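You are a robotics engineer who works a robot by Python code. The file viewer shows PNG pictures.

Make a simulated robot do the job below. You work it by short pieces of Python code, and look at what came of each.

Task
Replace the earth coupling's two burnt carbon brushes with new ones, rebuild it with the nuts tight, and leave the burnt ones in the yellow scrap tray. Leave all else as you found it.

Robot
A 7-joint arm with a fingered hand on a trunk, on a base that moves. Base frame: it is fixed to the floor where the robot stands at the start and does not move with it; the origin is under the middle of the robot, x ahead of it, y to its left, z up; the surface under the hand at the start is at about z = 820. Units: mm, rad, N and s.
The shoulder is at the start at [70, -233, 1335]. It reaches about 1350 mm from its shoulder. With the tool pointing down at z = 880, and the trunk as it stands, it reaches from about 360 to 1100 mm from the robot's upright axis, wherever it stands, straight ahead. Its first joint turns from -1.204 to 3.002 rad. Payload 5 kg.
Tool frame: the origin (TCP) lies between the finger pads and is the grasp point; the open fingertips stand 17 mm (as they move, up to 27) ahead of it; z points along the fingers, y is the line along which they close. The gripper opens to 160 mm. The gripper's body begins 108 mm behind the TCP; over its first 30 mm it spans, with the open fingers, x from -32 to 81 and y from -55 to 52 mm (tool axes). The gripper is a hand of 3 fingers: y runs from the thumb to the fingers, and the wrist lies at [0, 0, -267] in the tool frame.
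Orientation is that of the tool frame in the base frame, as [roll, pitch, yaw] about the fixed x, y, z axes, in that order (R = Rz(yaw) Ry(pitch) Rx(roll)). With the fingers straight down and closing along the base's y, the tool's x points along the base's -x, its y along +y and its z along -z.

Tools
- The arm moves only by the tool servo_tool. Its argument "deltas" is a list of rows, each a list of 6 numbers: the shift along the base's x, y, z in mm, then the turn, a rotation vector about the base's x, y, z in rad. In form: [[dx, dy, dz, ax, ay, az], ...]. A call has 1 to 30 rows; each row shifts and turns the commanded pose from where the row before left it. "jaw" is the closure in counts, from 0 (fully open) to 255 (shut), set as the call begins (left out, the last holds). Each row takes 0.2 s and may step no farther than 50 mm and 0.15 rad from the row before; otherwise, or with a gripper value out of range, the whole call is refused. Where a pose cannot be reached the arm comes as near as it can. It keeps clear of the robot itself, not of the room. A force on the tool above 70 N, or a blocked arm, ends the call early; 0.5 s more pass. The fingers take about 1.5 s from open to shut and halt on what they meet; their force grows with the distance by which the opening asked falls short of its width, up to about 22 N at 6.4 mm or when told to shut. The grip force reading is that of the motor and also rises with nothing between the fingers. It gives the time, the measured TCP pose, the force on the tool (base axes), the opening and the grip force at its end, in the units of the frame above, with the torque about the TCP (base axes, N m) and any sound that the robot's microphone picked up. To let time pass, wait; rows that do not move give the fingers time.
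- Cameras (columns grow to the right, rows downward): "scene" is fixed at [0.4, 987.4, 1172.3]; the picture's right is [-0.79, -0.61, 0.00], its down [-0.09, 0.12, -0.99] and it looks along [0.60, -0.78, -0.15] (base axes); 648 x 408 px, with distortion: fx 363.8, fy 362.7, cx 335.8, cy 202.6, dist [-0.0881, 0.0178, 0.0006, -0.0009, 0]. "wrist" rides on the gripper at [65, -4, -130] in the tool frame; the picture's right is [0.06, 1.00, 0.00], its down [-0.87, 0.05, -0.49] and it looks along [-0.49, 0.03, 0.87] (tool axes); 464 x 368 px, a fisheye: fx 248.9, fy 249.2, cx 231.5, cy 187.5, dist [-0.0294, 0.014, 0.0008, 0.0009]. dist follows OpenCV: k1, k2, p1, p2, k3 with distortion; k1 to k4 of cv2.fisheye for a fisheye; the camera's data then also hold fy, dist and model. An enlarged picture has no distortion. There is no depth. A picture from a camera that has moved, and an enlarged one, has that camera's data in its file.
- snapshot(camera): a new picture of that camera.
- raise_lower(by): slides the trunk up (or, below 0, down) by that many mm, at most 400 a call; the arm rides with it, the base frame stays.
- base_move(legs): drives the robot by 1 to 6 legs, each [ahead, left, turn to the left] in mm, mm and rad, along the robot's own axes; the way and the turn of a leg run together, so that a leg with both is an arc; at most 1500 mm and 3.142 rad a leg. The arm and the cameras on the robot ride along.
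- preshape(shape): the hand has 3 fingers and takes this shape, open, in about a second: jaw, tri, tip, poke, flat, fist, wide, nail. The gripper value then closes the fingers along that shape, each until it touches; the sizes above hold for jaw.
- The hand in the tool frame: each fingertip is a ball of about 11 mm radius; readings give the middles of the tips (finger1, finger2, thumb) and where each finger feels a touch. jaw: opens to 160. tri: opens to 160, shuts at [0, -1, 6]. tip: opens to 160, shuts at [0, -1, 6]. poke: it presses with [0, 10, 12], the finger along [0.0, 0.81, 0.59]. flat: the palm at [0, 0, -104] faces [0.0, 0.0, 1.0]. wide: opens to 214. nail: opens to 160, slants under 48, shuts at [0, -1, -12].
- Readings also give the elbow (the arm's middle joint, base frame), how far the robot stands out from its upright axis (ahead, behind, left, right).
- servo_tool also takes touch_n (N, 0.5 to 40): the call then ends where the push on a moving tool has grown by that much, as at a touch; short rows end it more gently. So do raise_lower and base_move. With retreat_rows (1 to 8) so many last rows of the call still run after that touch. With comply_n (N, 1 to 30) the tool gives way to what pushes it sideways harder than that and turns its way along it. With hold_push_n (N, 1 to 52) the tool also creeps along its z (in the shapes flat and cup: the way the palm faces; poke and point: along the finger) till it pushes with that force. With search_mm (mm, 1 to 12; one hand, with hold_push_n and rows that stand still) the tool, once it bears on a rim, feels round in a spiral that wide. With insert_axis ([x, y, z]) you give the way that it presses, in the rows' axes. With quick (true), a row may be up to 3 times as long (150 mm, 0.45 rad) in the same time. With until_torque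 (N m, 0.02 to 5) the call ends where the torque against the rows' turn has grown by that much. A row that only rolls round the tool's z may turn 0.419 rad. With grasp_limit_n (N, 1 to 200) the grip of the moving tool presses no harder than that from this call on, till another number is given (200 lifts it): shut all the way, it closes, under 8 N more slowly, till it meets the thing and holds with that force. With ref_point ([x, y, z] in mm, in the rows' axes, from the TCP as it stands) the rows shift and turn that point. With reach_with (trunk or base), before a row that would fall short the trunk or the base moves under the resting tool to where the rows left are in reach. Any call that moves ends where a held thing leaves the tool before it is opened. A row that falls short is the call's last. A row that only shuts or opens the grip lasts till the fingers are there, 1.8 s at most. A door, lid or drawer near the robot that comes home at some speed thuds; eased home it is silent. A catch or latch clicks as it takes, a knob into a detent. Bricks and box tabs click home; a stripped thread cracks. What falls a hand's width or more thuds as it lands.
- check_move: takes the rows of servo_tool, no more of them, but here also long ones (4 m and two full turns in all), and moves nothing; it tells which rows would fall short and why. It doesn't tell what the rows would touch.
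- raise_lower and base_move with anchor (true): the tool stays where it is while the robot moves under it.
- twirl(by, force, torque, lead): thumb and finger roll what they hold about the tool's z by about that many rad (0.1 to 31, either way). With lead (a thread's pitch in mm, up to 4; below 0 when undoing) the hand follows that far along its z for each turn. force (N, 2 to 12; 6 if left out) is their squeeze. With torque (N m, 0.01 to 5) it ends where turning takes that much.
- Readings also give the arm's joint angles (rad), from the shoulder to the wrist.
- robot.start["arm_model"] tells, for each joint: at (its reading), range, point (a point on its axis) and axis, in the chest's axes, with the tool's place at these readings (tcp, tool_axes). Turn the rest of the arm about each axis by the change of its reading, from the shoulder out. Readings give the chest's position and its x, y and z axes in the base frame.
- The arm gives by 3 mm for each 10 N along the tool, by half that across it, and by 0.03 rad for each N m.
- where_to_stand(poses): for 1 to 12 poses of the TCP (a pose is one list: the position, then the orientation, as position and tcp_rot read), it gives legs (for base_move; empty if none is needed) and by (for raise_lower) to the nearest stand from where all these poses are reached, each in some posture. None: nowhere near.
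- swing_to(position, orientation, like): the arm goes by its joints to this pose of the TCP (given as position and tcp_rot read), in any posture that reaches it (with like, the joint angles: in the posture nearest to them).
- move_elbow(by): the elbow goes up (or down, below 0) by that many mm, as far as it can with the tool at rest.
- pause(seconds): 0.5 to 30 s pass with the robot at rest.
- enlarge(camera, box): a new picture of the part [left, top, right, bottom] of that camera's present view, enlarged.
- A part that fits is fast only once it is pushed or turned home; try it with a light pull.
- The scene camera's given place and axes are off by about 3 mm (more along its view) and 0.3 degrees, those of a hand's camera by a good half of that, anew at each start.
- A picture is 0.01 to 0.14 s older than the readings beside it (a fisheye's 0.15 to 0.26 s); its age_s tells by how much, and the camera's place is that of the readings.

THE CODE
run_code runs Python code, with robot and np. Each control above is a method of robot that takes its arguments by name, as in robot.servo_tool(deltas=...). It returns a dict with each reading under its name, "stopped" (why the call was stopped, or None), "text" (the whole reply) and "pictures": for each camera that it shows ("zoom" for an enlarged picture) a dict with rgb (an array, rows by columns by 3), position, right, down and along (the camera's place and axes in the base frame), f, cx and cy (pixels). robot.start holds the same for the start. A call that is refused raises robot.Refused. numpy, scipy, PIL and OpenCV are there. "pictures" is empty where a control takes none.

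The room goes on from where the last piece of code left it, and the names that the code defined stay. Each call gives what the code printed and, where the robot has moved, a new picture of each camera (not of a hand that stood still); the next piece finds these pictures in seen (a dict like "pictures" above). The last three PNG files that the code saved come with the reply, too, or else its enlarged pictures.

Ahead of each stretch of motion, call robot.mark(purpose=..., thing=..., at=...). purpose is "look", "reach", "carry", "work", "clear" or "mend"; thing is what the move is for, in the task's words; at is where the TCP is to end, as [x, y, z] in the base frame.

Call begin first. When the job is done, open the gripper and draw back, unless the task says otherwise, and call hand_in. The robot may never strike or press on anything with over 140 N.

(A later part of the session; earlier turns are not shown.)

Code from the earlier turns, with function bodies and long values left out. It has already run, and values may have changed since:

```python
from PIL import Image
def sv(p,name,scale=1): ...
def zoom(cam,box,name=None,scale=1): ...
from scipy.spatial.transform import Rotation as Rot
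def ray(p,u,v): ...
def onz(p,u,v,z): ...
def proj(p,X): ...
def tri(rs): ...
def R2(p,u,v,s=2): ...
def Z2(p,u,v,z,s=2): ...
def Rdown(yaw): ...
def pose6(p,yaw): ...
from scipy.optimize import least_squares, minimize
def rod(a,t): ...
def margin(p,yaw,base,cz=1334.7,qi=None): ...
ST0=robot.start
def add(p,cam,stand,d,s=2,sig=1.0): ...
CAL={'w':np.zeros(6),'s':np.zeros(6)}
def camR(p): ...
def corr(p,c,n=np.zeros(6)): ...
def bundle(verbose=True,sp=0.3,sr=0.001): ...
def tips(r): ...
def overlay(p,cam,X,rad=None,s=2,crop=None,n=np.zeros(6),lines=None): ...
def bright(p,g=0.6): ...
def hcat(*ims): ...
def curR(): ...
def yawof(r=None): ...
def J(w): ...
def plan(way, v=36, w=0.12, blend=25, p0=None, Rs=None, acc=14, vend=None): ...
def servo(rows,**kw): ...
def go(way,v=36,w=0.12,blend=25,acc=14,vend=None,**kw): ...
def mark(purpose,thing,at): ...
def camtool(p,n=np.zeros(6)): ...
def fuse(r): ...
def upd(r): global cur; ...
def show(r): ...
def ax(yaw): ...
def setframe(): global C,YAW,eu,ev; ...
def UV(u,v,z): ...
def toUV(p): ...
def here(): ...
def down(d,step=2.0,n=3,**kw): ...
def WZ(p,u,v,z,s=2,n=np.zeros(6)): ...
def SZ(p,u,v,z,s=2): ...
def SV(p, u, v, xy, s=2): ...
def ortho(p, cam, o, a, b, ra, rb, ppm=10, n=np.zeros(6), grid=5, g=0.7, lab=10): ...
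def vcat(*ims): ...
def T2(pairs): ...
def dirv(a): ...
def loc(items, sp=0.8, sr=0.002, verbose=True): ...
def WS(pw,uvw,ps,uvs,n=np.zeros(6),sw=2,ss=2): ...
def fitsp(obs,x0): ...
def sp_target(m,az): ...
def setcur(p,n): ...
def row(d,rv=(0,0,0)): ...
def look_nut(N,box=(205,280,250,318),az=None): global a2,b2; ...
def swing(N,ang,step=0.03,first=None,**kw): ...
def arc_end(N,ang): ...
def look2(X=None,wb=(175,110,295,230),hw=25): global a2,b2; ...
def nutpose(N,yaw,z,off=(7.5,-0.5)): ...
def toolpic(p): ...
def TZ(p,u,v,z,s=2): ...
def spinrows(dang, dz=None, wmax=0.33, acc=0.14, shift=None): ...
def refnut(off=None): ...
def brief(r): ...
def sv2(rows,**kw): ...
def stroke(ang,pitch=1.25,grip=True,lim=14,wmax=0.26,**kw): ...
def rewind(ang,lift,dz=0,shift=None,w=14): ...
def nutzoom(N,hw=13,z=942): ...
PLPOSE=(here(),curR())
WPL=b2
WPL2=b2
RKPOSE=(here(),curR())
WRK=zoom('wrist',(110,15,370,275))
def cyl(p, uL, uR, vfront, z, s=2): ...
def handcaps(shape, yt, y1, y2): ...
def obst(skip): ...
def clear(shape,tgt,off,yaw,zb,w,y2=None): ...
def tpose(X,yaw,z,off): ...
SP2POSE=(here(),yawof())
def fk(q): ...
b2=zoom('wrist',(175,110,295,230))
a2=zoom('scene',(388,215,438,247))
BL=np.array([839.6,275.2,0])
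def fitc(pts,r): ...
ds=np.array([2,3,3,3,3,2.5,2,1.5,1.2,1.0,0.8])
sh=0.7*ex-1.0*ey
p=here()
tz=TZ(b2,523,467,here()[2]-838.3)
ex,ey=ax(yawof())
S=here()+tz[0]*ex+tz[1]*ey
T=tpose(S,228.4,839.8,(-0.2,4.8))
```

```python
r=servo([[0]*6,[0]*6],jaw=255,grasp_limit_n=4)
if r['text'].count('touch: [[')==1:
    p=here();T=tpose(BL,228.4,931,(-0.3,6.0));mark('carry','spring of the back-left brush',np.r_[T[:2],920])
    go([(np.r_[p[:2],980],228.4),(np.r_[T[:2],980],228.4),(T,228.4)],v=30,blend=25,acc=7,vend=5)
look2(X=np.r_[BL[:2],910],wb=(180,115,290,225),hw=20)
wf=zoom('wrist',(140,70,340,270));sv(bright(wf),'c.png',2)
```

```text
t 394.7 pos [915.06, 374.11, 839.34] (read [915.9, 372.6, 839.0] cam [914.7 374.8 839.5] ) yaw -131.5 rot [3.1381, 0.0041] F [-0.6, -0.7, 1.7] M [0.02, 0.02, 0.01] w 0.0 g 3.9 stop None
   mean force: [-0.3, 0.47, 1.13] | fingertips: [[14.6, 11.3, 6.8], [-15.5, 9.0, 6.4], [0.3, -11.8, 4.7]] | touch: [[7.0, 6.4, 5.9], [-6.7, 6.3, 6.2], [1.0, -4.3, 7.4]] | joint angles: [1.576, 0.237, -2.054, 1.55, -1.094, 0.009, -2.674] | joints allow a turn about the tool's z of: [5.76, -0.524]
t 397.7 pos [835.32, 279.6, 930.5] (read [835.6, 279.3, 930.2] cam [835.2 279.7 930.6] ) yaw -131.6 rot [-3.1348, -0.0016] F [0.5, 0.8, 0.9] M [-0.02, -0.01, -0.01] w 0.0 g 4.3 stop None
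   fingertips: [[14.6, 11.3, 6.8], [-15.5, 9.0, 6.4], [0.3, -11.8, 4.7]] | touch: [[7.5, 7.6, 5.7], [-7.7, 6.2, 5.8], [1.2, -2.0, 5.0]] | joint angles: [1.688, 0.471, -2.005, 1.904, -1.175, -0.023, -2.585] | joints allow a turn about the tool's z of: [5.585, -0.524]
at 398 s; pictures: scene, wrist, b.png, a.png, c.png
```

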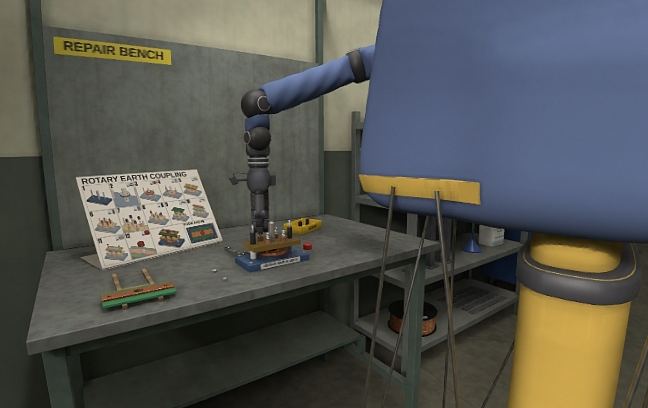

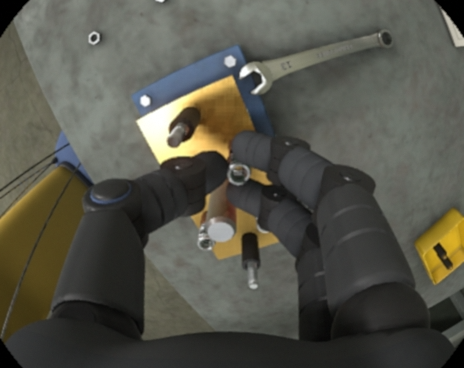

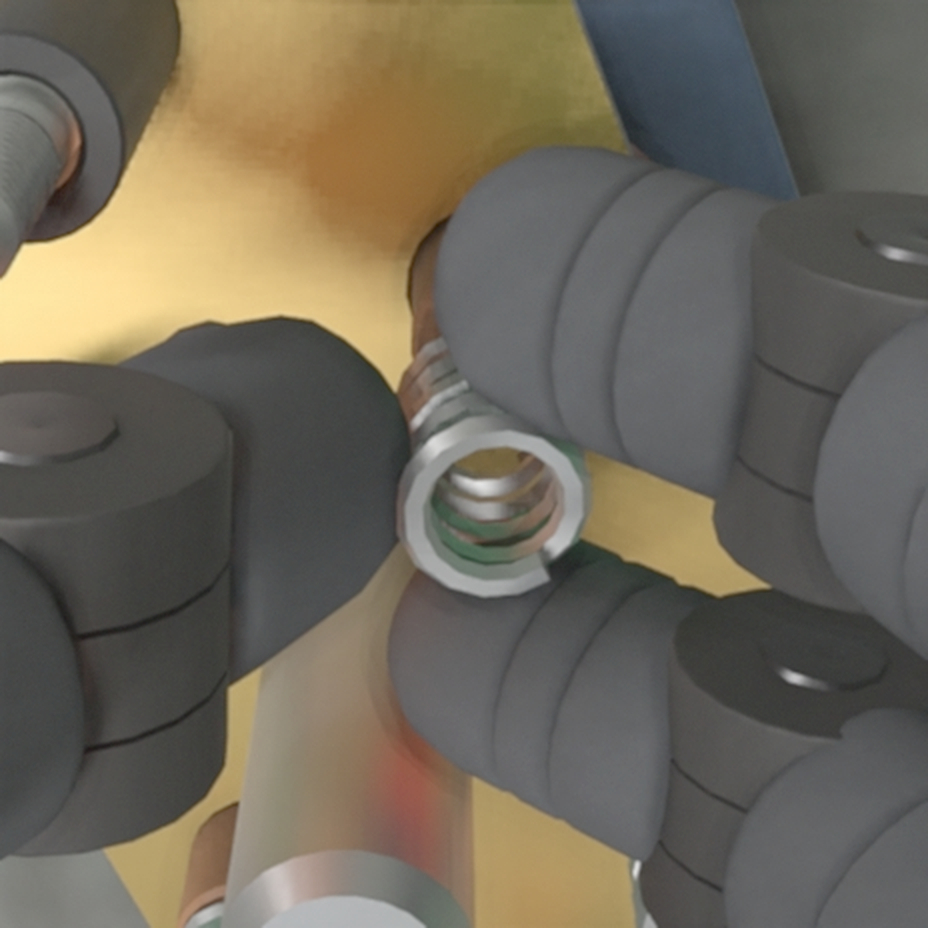

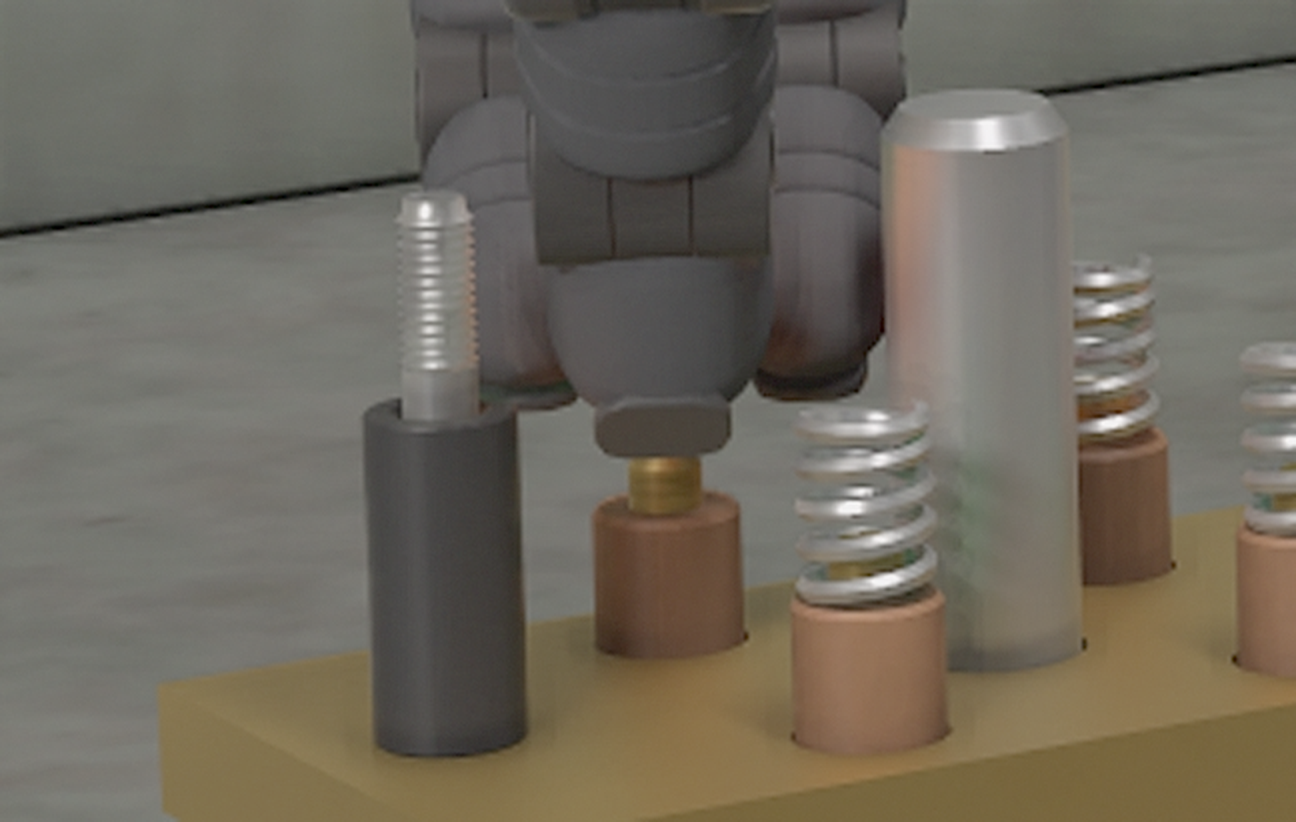

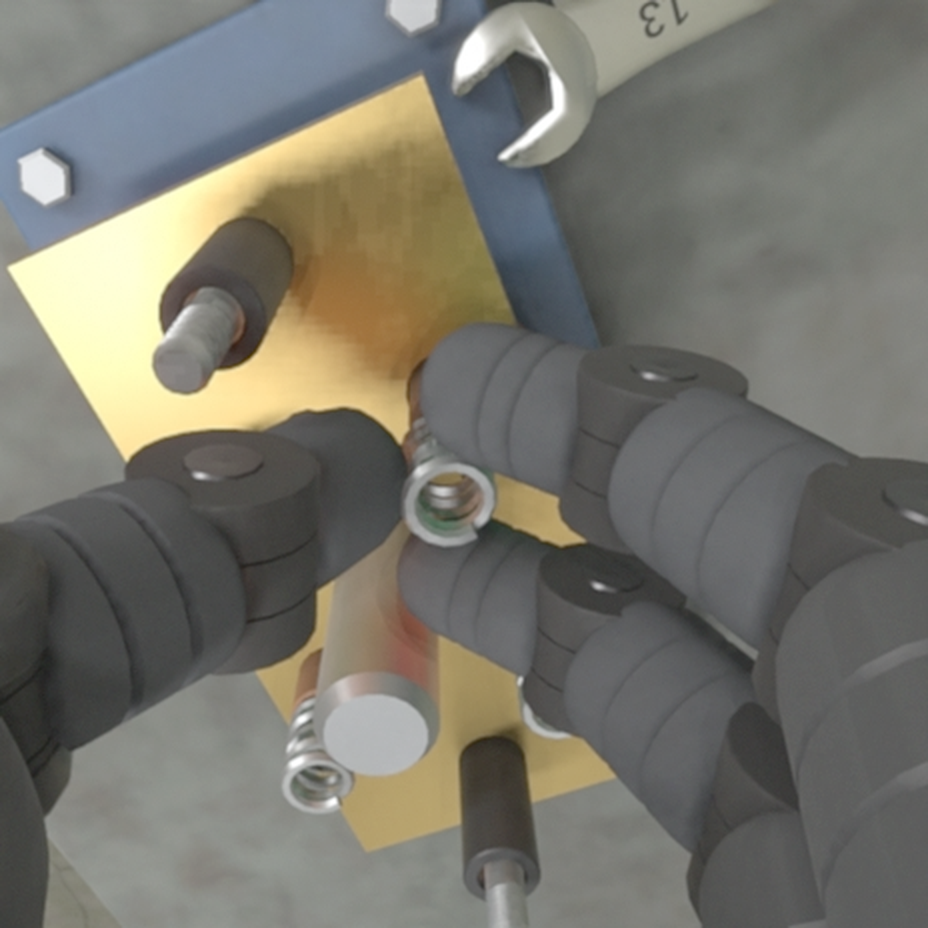

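```python
z0=here()[2]
n=loc([(wf,{'studL':(179,368),'shaft':(377,733),'amberBL':(423,73),'amberFL':(8,267),'amberFR':(367,852),'boltFL':(44,176)},2)])
t,Rr=camtool(wf,n);print(t);hb=Rr.inv().apply(np.r_[BL[:2],903]-t);print('pin in tool',hb)
top=TZ(b2,494,513,0.8);bl=TZ(b2,397,405,18);brl=TZ(b2,412,350,z0-900.5);hl=TZ(b2,407,290,z0-886)
print('spring top',top,'foot y',bl[1]+7.2,'brush y',brl[1]+8,'hole y',hl[1]+8.4)
dy=(brl[1]+8)-(bl[1]+7.2);dy=float(np.clip(dy,-2.2,2.2));ex,ey=ax(yawof())
r=servo([row(dy*ey+0.4*ex+[0,0,-1.0])]+[row([0,0,-1.2])]*9,touch_n=1.5)
look2(X=np.r_[BL[:2],910],wb=(180,115,290,225),hw=20)
```

```text
loc [-0.8   0.08  1.7   0.32  1.74  0.5 ] res [ 0.3  0.2  0.   1.1 -0.6 -1.1  0.9 -1.1 -0.2 -0.2 -0.8  1.8]
[834.2  279.84 932.37]
pin in tool [ 0.07  7.36 29.31]
spring top [-1.15  6.13  0.8 ] foot y 5.803949317177971 brush y 7.7195601387505945 hole y 7.51903718500195
t 400.5 pos [838.54, 278.9, 920.38] (read [839.8, 277.5, 921.2] cam [838.  279.5 920. ] ) yaw -131.6 rot [-3.1367, -0.0012] F [-0.4, -0.9, 0.9] M [-0.05, 0.0, 0.02] w 0.0 g 4.2 stop stopped in row 10: the force on the tool changed by as much as was asked; the commanded pose now lies on the row's line, as far along as the tool got
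   fingertips: [[14.6, 11.3, 6.8], [-15.5, 9.0, 6.4], [0.3, -11.8, 4.7]] | touch: [[7.1, 7.4, 5.4], [-7.0, 6.3, 6.1], [0.7, -1.6, 4.4]] | joint angles: [1.674, 0.469, -2.012, 1.888, -1.166, -0.033, -2.597] | joints allow a turn about the tool's z of: [5.585, -0.524] | stopped in row 10: the force on the tool changed by as much as was asked; the commanded pose now lies on the row's line, as far along as the tool got
at 400 s; pictures: scene, wrist, b.png, a.png
```

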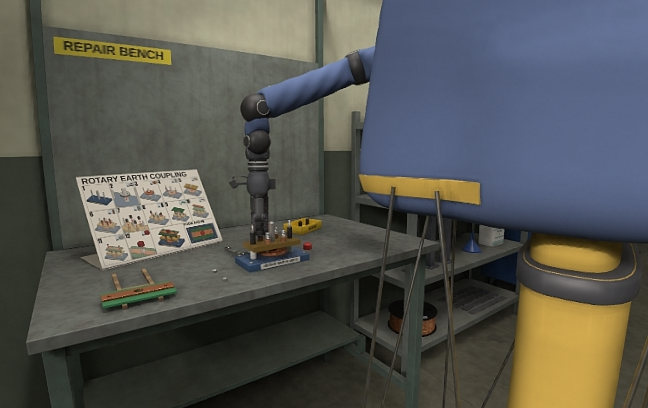

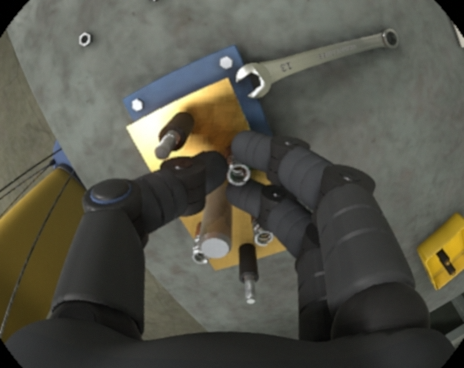

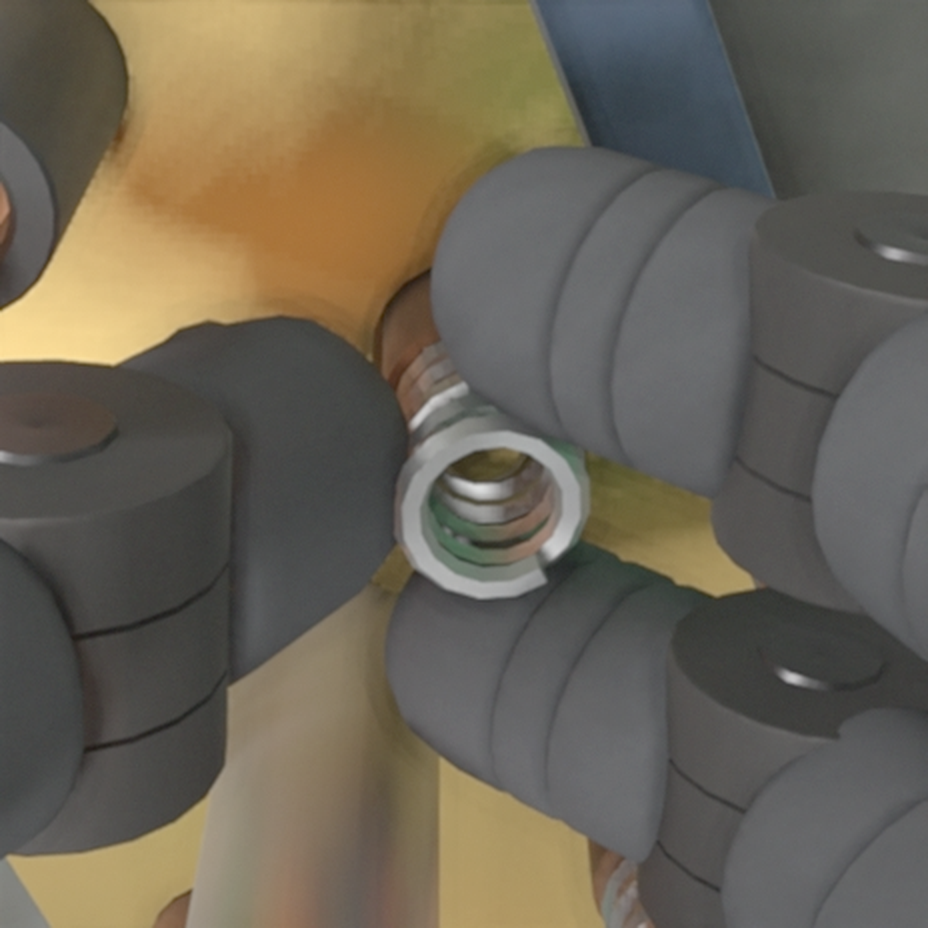

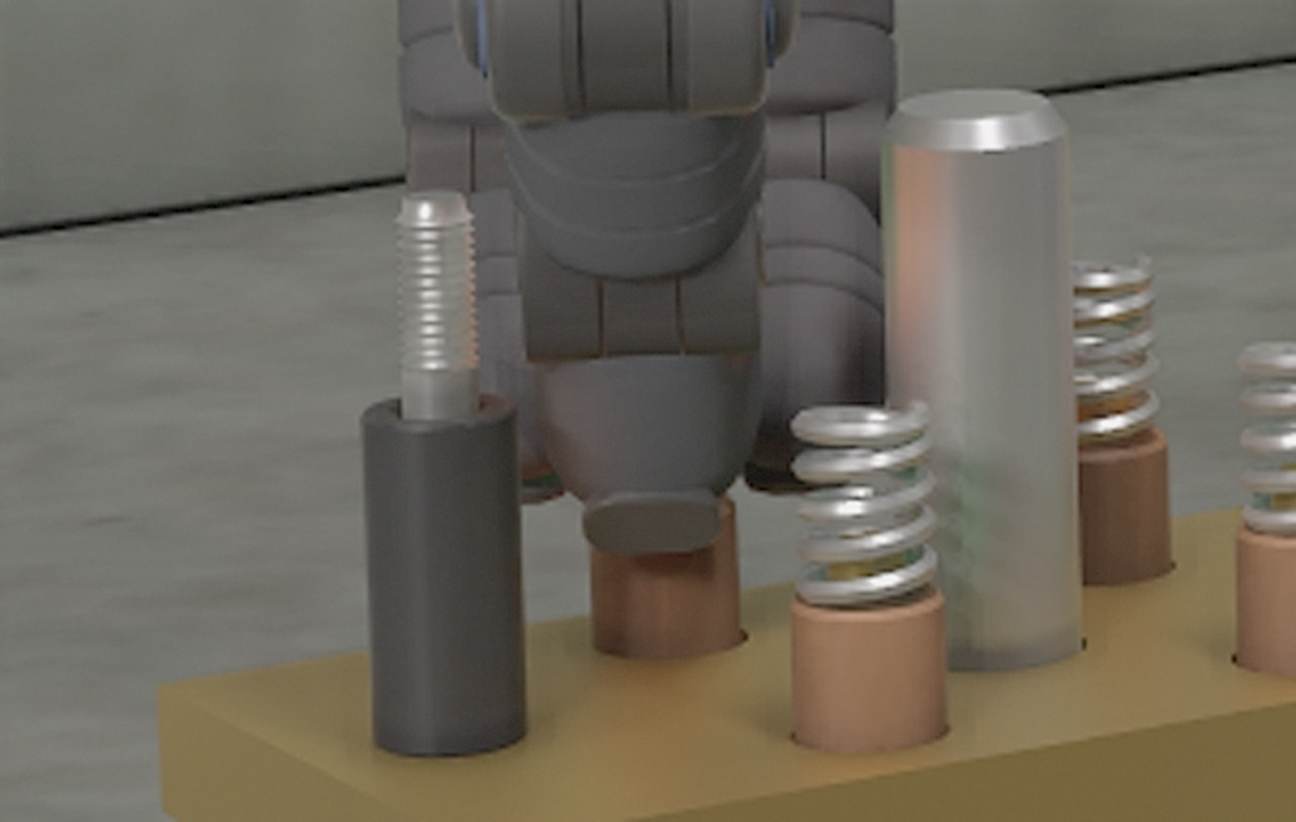

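```python
p=here();ex,ey=ax(yawof());mark('clear','spring of the back-left brush',p+[0,0,60])
sv2([row(0.2*ey),row(0.3*ey+[0,0,2]),row([0,0,5]),row([0,0,10]),row([0,0,15]),row([0,0,17]),row([0,0,11])],jaw=J(13))
look2(X=UV(0,0,905),wb=(140,70,340,270),hw=40)
s=zoom('scene',(100,205,225,272));sv(s,'c.png',2)
```

```text
t 402.9 [837.4 277.8 979.4] yaw -131.5 F [-0.1, -0.9, -0.8] M [0.01, -0.01, 0.04] g 0.1 stop None | fingertips: [[14.4, 18.1, 6.0], [-15.1, 16.8, 5.3], [-0.5, -18.3, 4.9]]
at 403 s; pictures: scene, wrist, b.png, a.png, c.png
```

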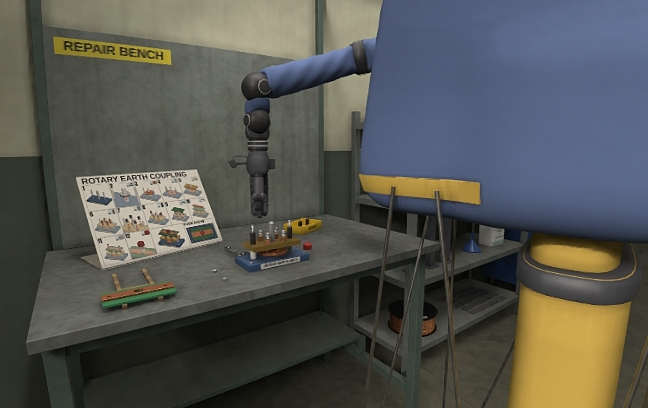

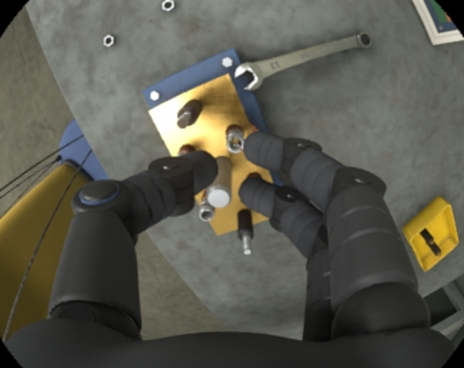

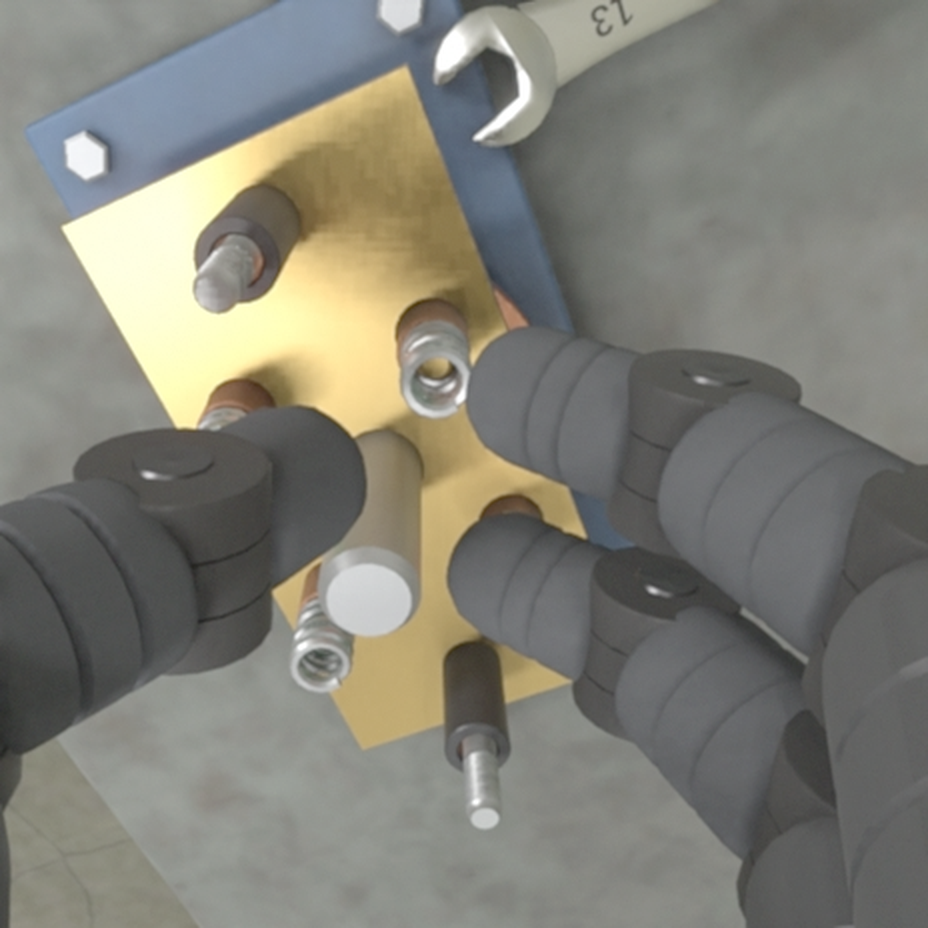

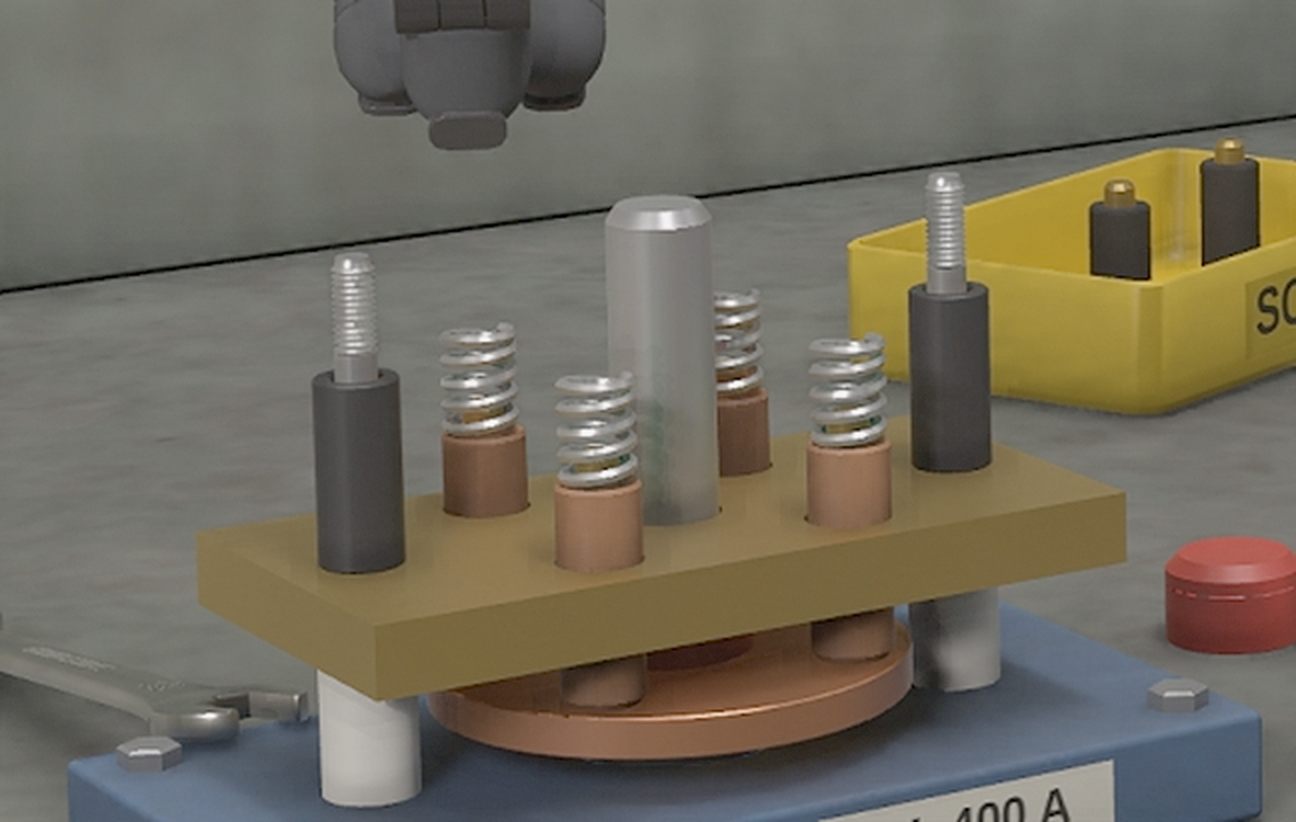

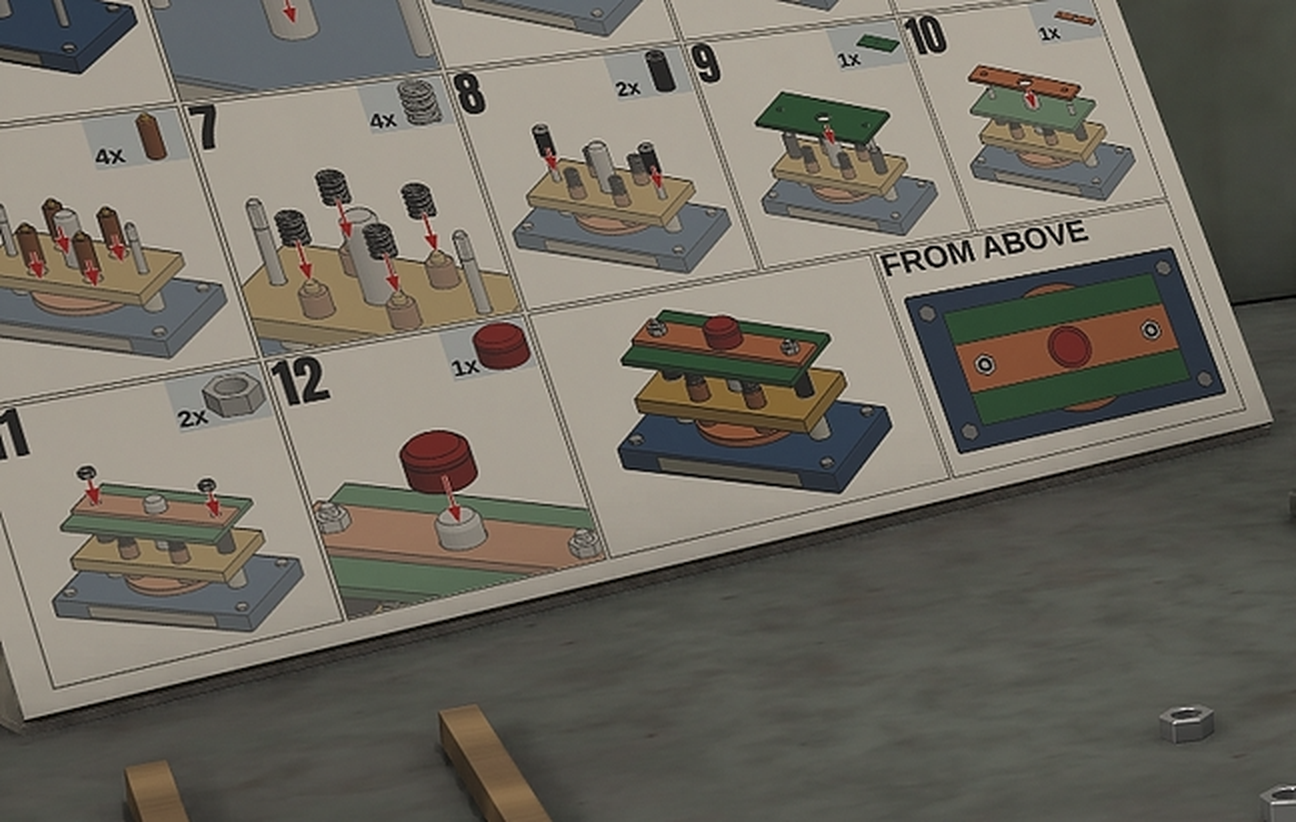

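```python
print(RKPOSE,PLPOSE)
sv(np.array(hcat(*[Image.fromarray(bright(q)['rgb']) for q in (WPL,WPL2,WRK)])),'c.png',1)
p=here();T=np.r_[RKPOSE[0][:2],885];mark('reach','green plate with the copper bar',RKPOSE[0])
way=[(np.r_[p[:2]*0.7+T[:2]*0.3,990],180),(np.r_[p[:2]*0.35+T[:2]*0.65,975],125),(np.r_[T[:2],940],76),(T,RKPOSE[1])]
rows=plan(way,v=42,w=0.28,blend=30,acc=12,vend=8);print(len(rows),robot.check_move(deltas=rows)['text'])
r=servo(rows,quick=True,jaw=J(98))
b2=zoom('wrist',(110,15,370,275));sv(bright(b2),'b.png',2)
u,v=proj(corr(ST0['pictures']['scene'],CAL['s']),np.r_[T[:2],845])[0]
a2=zoom('scene',[u-50,v-31,u+50,v+32]);sv(bright(a2),'a.png',2)
```

```text
(array([843.91, 646.78, 839.12]), Rotation.from_matrix(array([[-0.27, -0.96, -0.  ],
                            [-0.96,  0.27, -0.  ],
                            [ 0.  ,  0.  , -1.  ]]))) (array([808.99, 255.78, 929.68]), Rotation.from_matrix(array([[-0.27, -0.96,  0.  ],
                            [-0.96,  0.27,  0.  ],
                            [-0.  , -0.  , -1.  ]])))
15 every row is in reach
fingertips at the last pose, as now bent (base frame): [[823.0, 637.0, 879.0], [833.0, 666.0, 879.0], [862.0, 642.0, 880.0]]
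t 406.9 pos [844.55, 645.67, 884.95] (read [846.0, 646.0, 885.2] cam [843.9 645.5 884.8] ) yaw 74.0 rot [3.1363, -0.0019] F [0.2, 0.4, -0.5] M [0.02, 0.0, 0.04] w 96.7 g 0.1 stop None
   fingertips: [[15.6, 58.2, 5.4], [-14.6, 59.2, 6.1], [0.5, -60.7, 4.9]] | joint angles: [1.553, -0.166, -1.946, 1.344, -1.203, 0.066, 0.232] | joints allow a turn about the tool's z of: [2.793, -3.665]
at 407 s; pictures: scene, wrist, c.png, b.png, a.png
```

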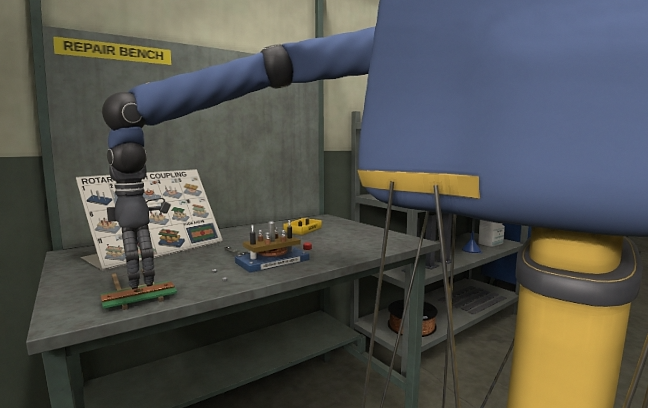

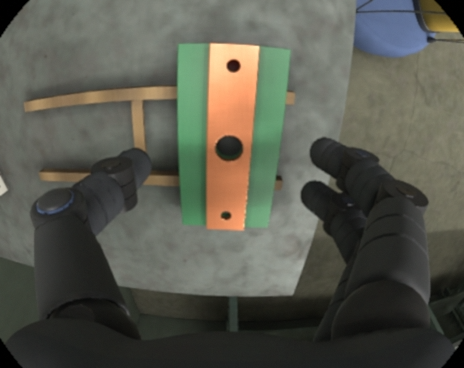

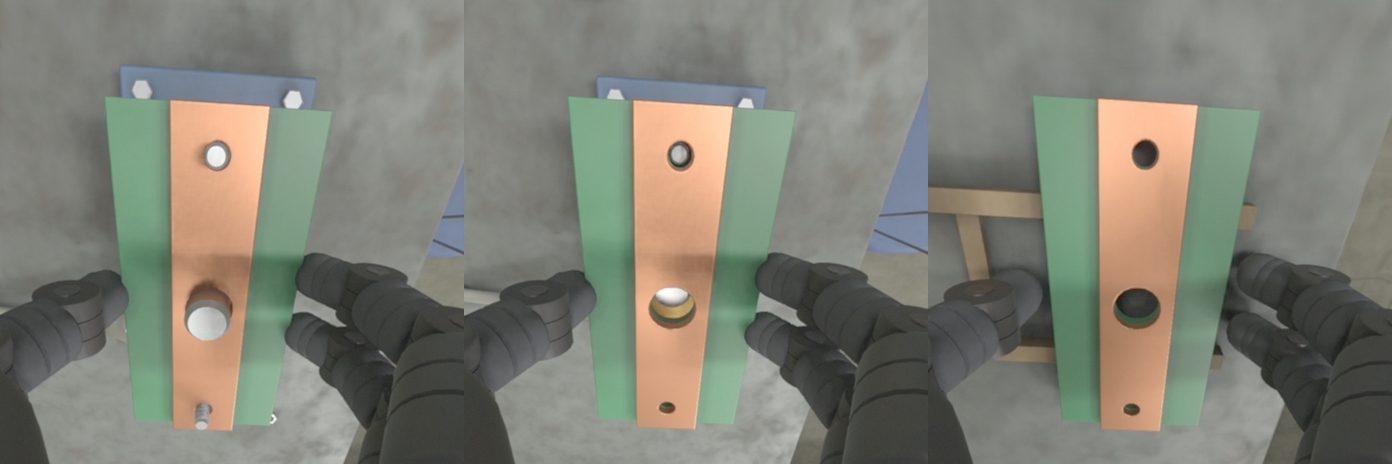

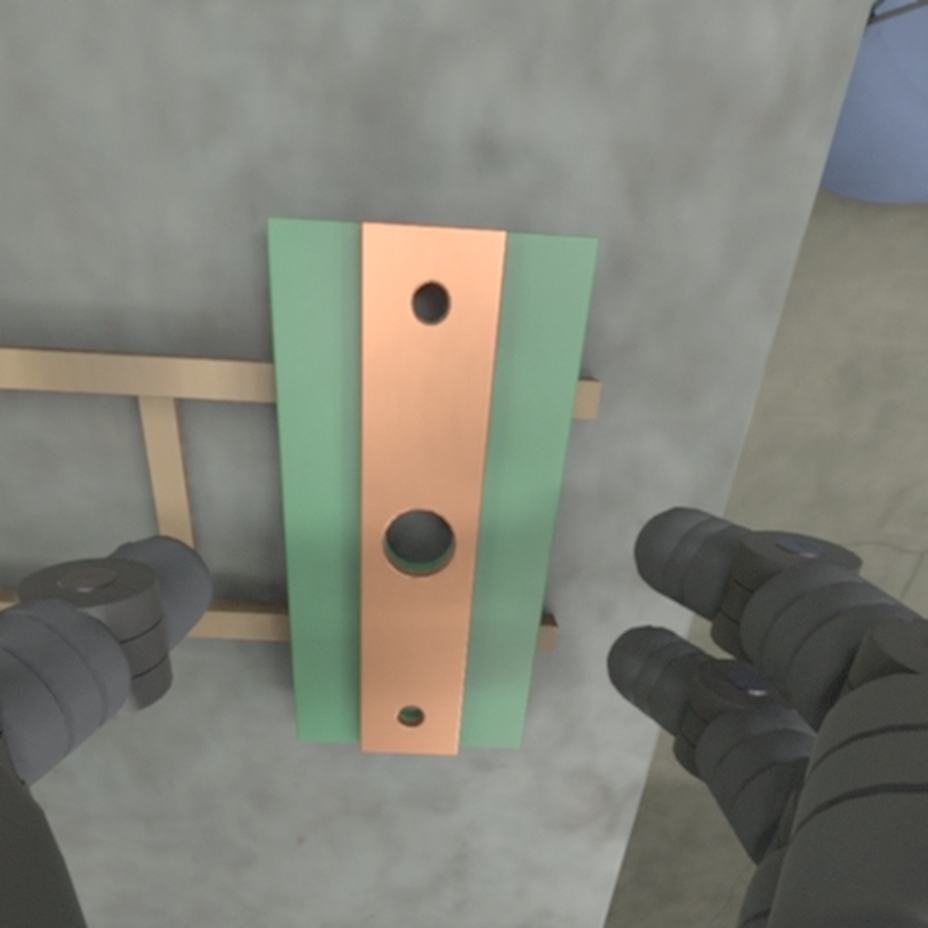

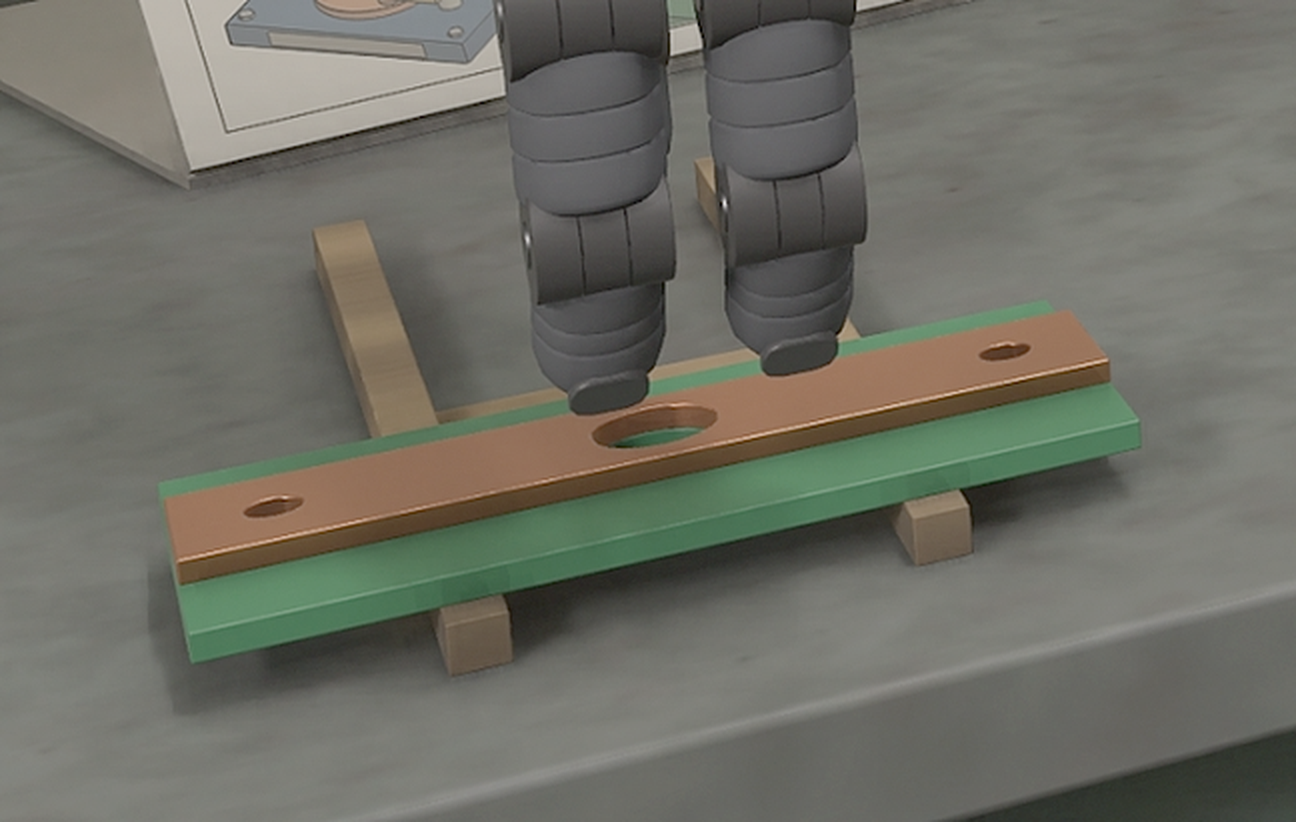

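```python
def platepose(p,pts,s,z0):
    # pts: green top corners (+x-y, +x+y, -x-y, -x+y in the tool frame)
    M=np.array([[78,-39.6,0],[78,39.6,0],[-78,-39.6,0],[-78,39.6,0]]);q=toolpic(p);uv=(np.array(pts)+.5)/s-.5
    def res(x):
        X=Rot.from_rotvec(x[3:]).apply(M)+x[:3]
        return np.r_[(proj(q,X)-uv).ravel(),x[3]*60,x[4]*60]
    o=least_squares(res,[0,0,z0,0,0,0]);return np.round(o.x*[1,1,1,57.3,57.3,57.3],2),np.round(o.fun,1)
now=platepose(b2,[(268,218),(599,238),(298,740),(521,749)],2,50);print(now)
ref=platepose(WRK,[(106,96),(332,111),(134,420),(272,425)],1,5);print(ref)
ex,ey=ax(yawof());d=(now[0][0]-0)*ex+(now[0][1]+0.8)*ey;print(d,here())
```

```text
(array([-1.43,  0.05, 49.22, -0.03, -0.07, -0.59]), array([ 0. , -0. ,  0. , -0.2,  0.6,  0.2, -0.7,  0.1, -0. , -0.1]))
(array([-1.34,  0.33,  2.09,  0.09, -0.31, -0.45]), array([ 0.1,  0.1,  0.1, -0.6,  1.6,  0.5, -2. ,  0.3,  0.1, -0.3]))
[-0.42  1.61  0.  ] [844.55 645.67 884.95]
at 407 s; pictures: none, as the robot has not moved
```

```python
p=here()
r=go([(np.r_[p[:2]-0.6*ex[:2],839.3],74.5)],v=12,acc=5,vend=2.5,touch_n=4)
b2=zoom('wrist',(110,15,370,275));sv(bright(b2),'b.png',2)
a2=zoom('scene',[u-50,v-31,u+50,v+32]);sv(bright(a2),'a.png',2)
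```

```text
t 409.4 pos [844.43, 648.02, 839.28] (read [845.4, 648.0, 838.5] cam [844.  648.  839.6] ) yaw 74.8 rot [-3.1391, 0.005] F [0.2, 0.1, 0.2] M [-0.01, 0.03, 0.03] w 96.7 g 0.0 stop None
   fingertips: [[15.6, 58.2, 5.4], [-14.6, 59.2, 6.1], [0.5, -60.7, 4.9]] | joint angles: [1.499, -0.18, -1.983, 1.3, -1.162, 0.028, 0.195] | joints allow a turn about the tool's z of: [2.967, -3.491]
at 409 s; pictures: scene, wrist, b.png, a.png
```

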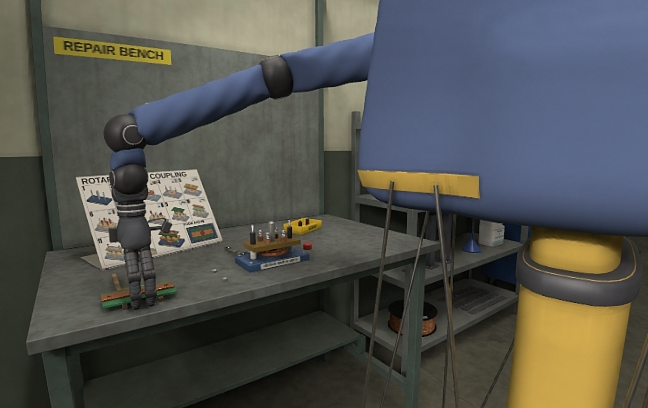

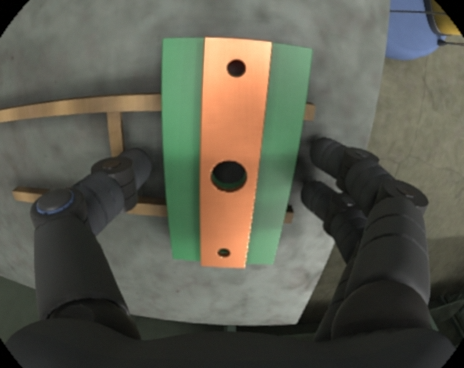

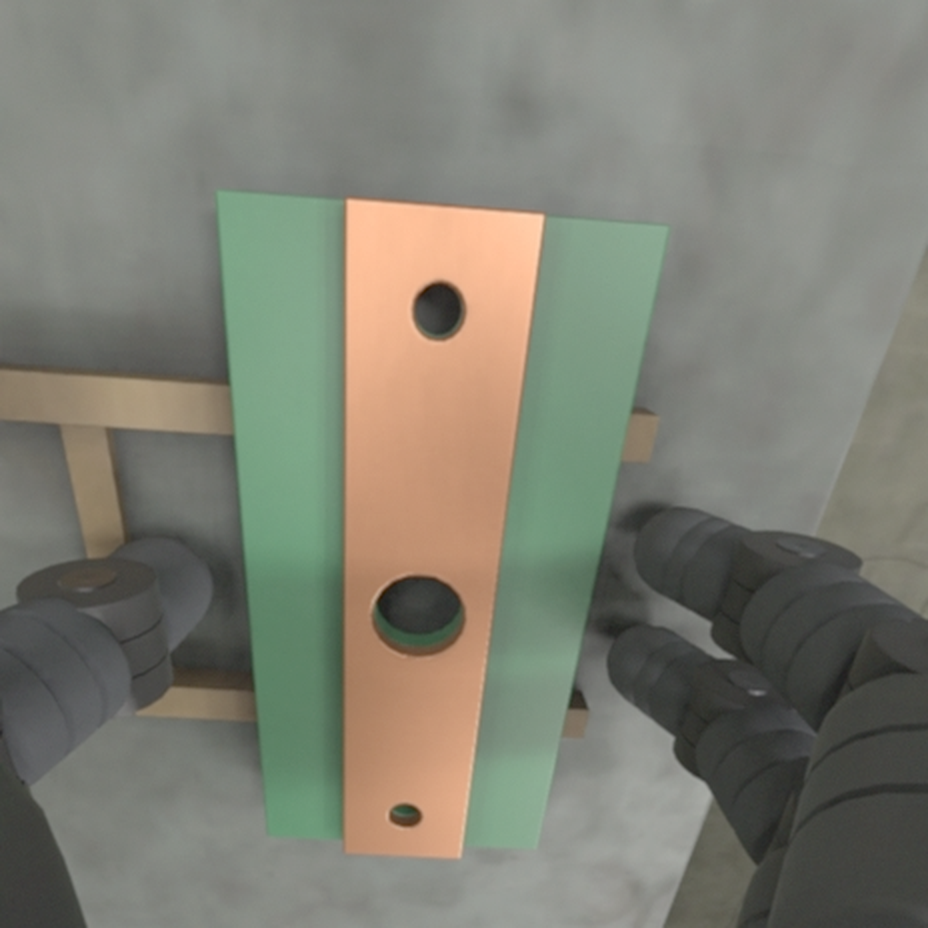

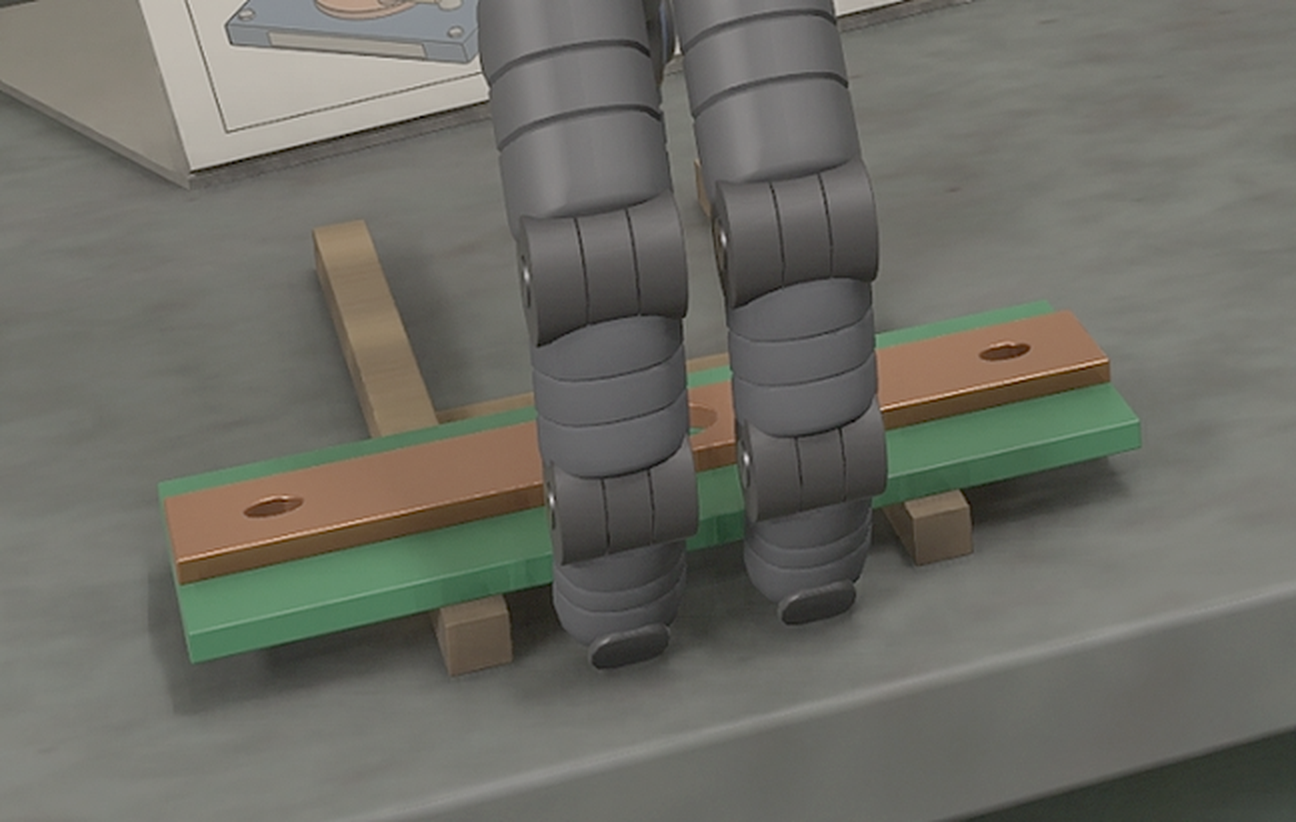

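```python
print(platepose(b2,[(218,190),(669,226),(268,836),(537,850)],2,3))
r=servo([[0]*6,[0]*6],jaw=255,grasp_limit_n=200)
if 74<r['width']<82:
    p=here();mark('carry','green plate with the copper bar',PLPOSE[0])
    r=servo([row([0,0,d]) for d in (2,4,7,7,5)])
b2=zoom('wrist',(110,15,370,275));sv(bright(b2),'b.png',2)
a2=zoom('scene',[u-50,v-31,u+50,v+32]);sv(bright(a2),'a.png',2)
```

```text
(array([-1.4 ,  0.21,  2.74, -0.22,  0.07,  0.3 ]), array([ 0.1,  0.1,  0. , -0.2,  0.3,  0.3, -0.5, -0.1, -0.2,  0.1]))
t 411.1 pos [844.34, 647.95, 839.0] (read [845.3, 647.9, 838.2] cam [843.9 648.  839.3] ) yaw 74.9 rot [-3.1391, 0.0052] F [-1.3, -0.5, -0.1] M [0.0, 0.03, 0.03] w 74.0 g 22.1 stop None
   mean force: [-0.12, 0.1, 0.0] | fingertips: [[14.5, 47.1, 5.5], [-16.0, 47.1, 6.1], [0.0, -48.8, 4.7]] | touch: [[14.8, 39.8, 5.4], [-14.7, 39.4, 5.9], [0.4, -40.1, 4.6]] | joint angles: [1.499, -0.18, -1.983, 1.302, -1.162, 0.026, 0.195] | joints allow a turn about the tool's z of: [2.967, -3.491]
at 411 s; pictures: scene, wrist, b.png, a.png
```

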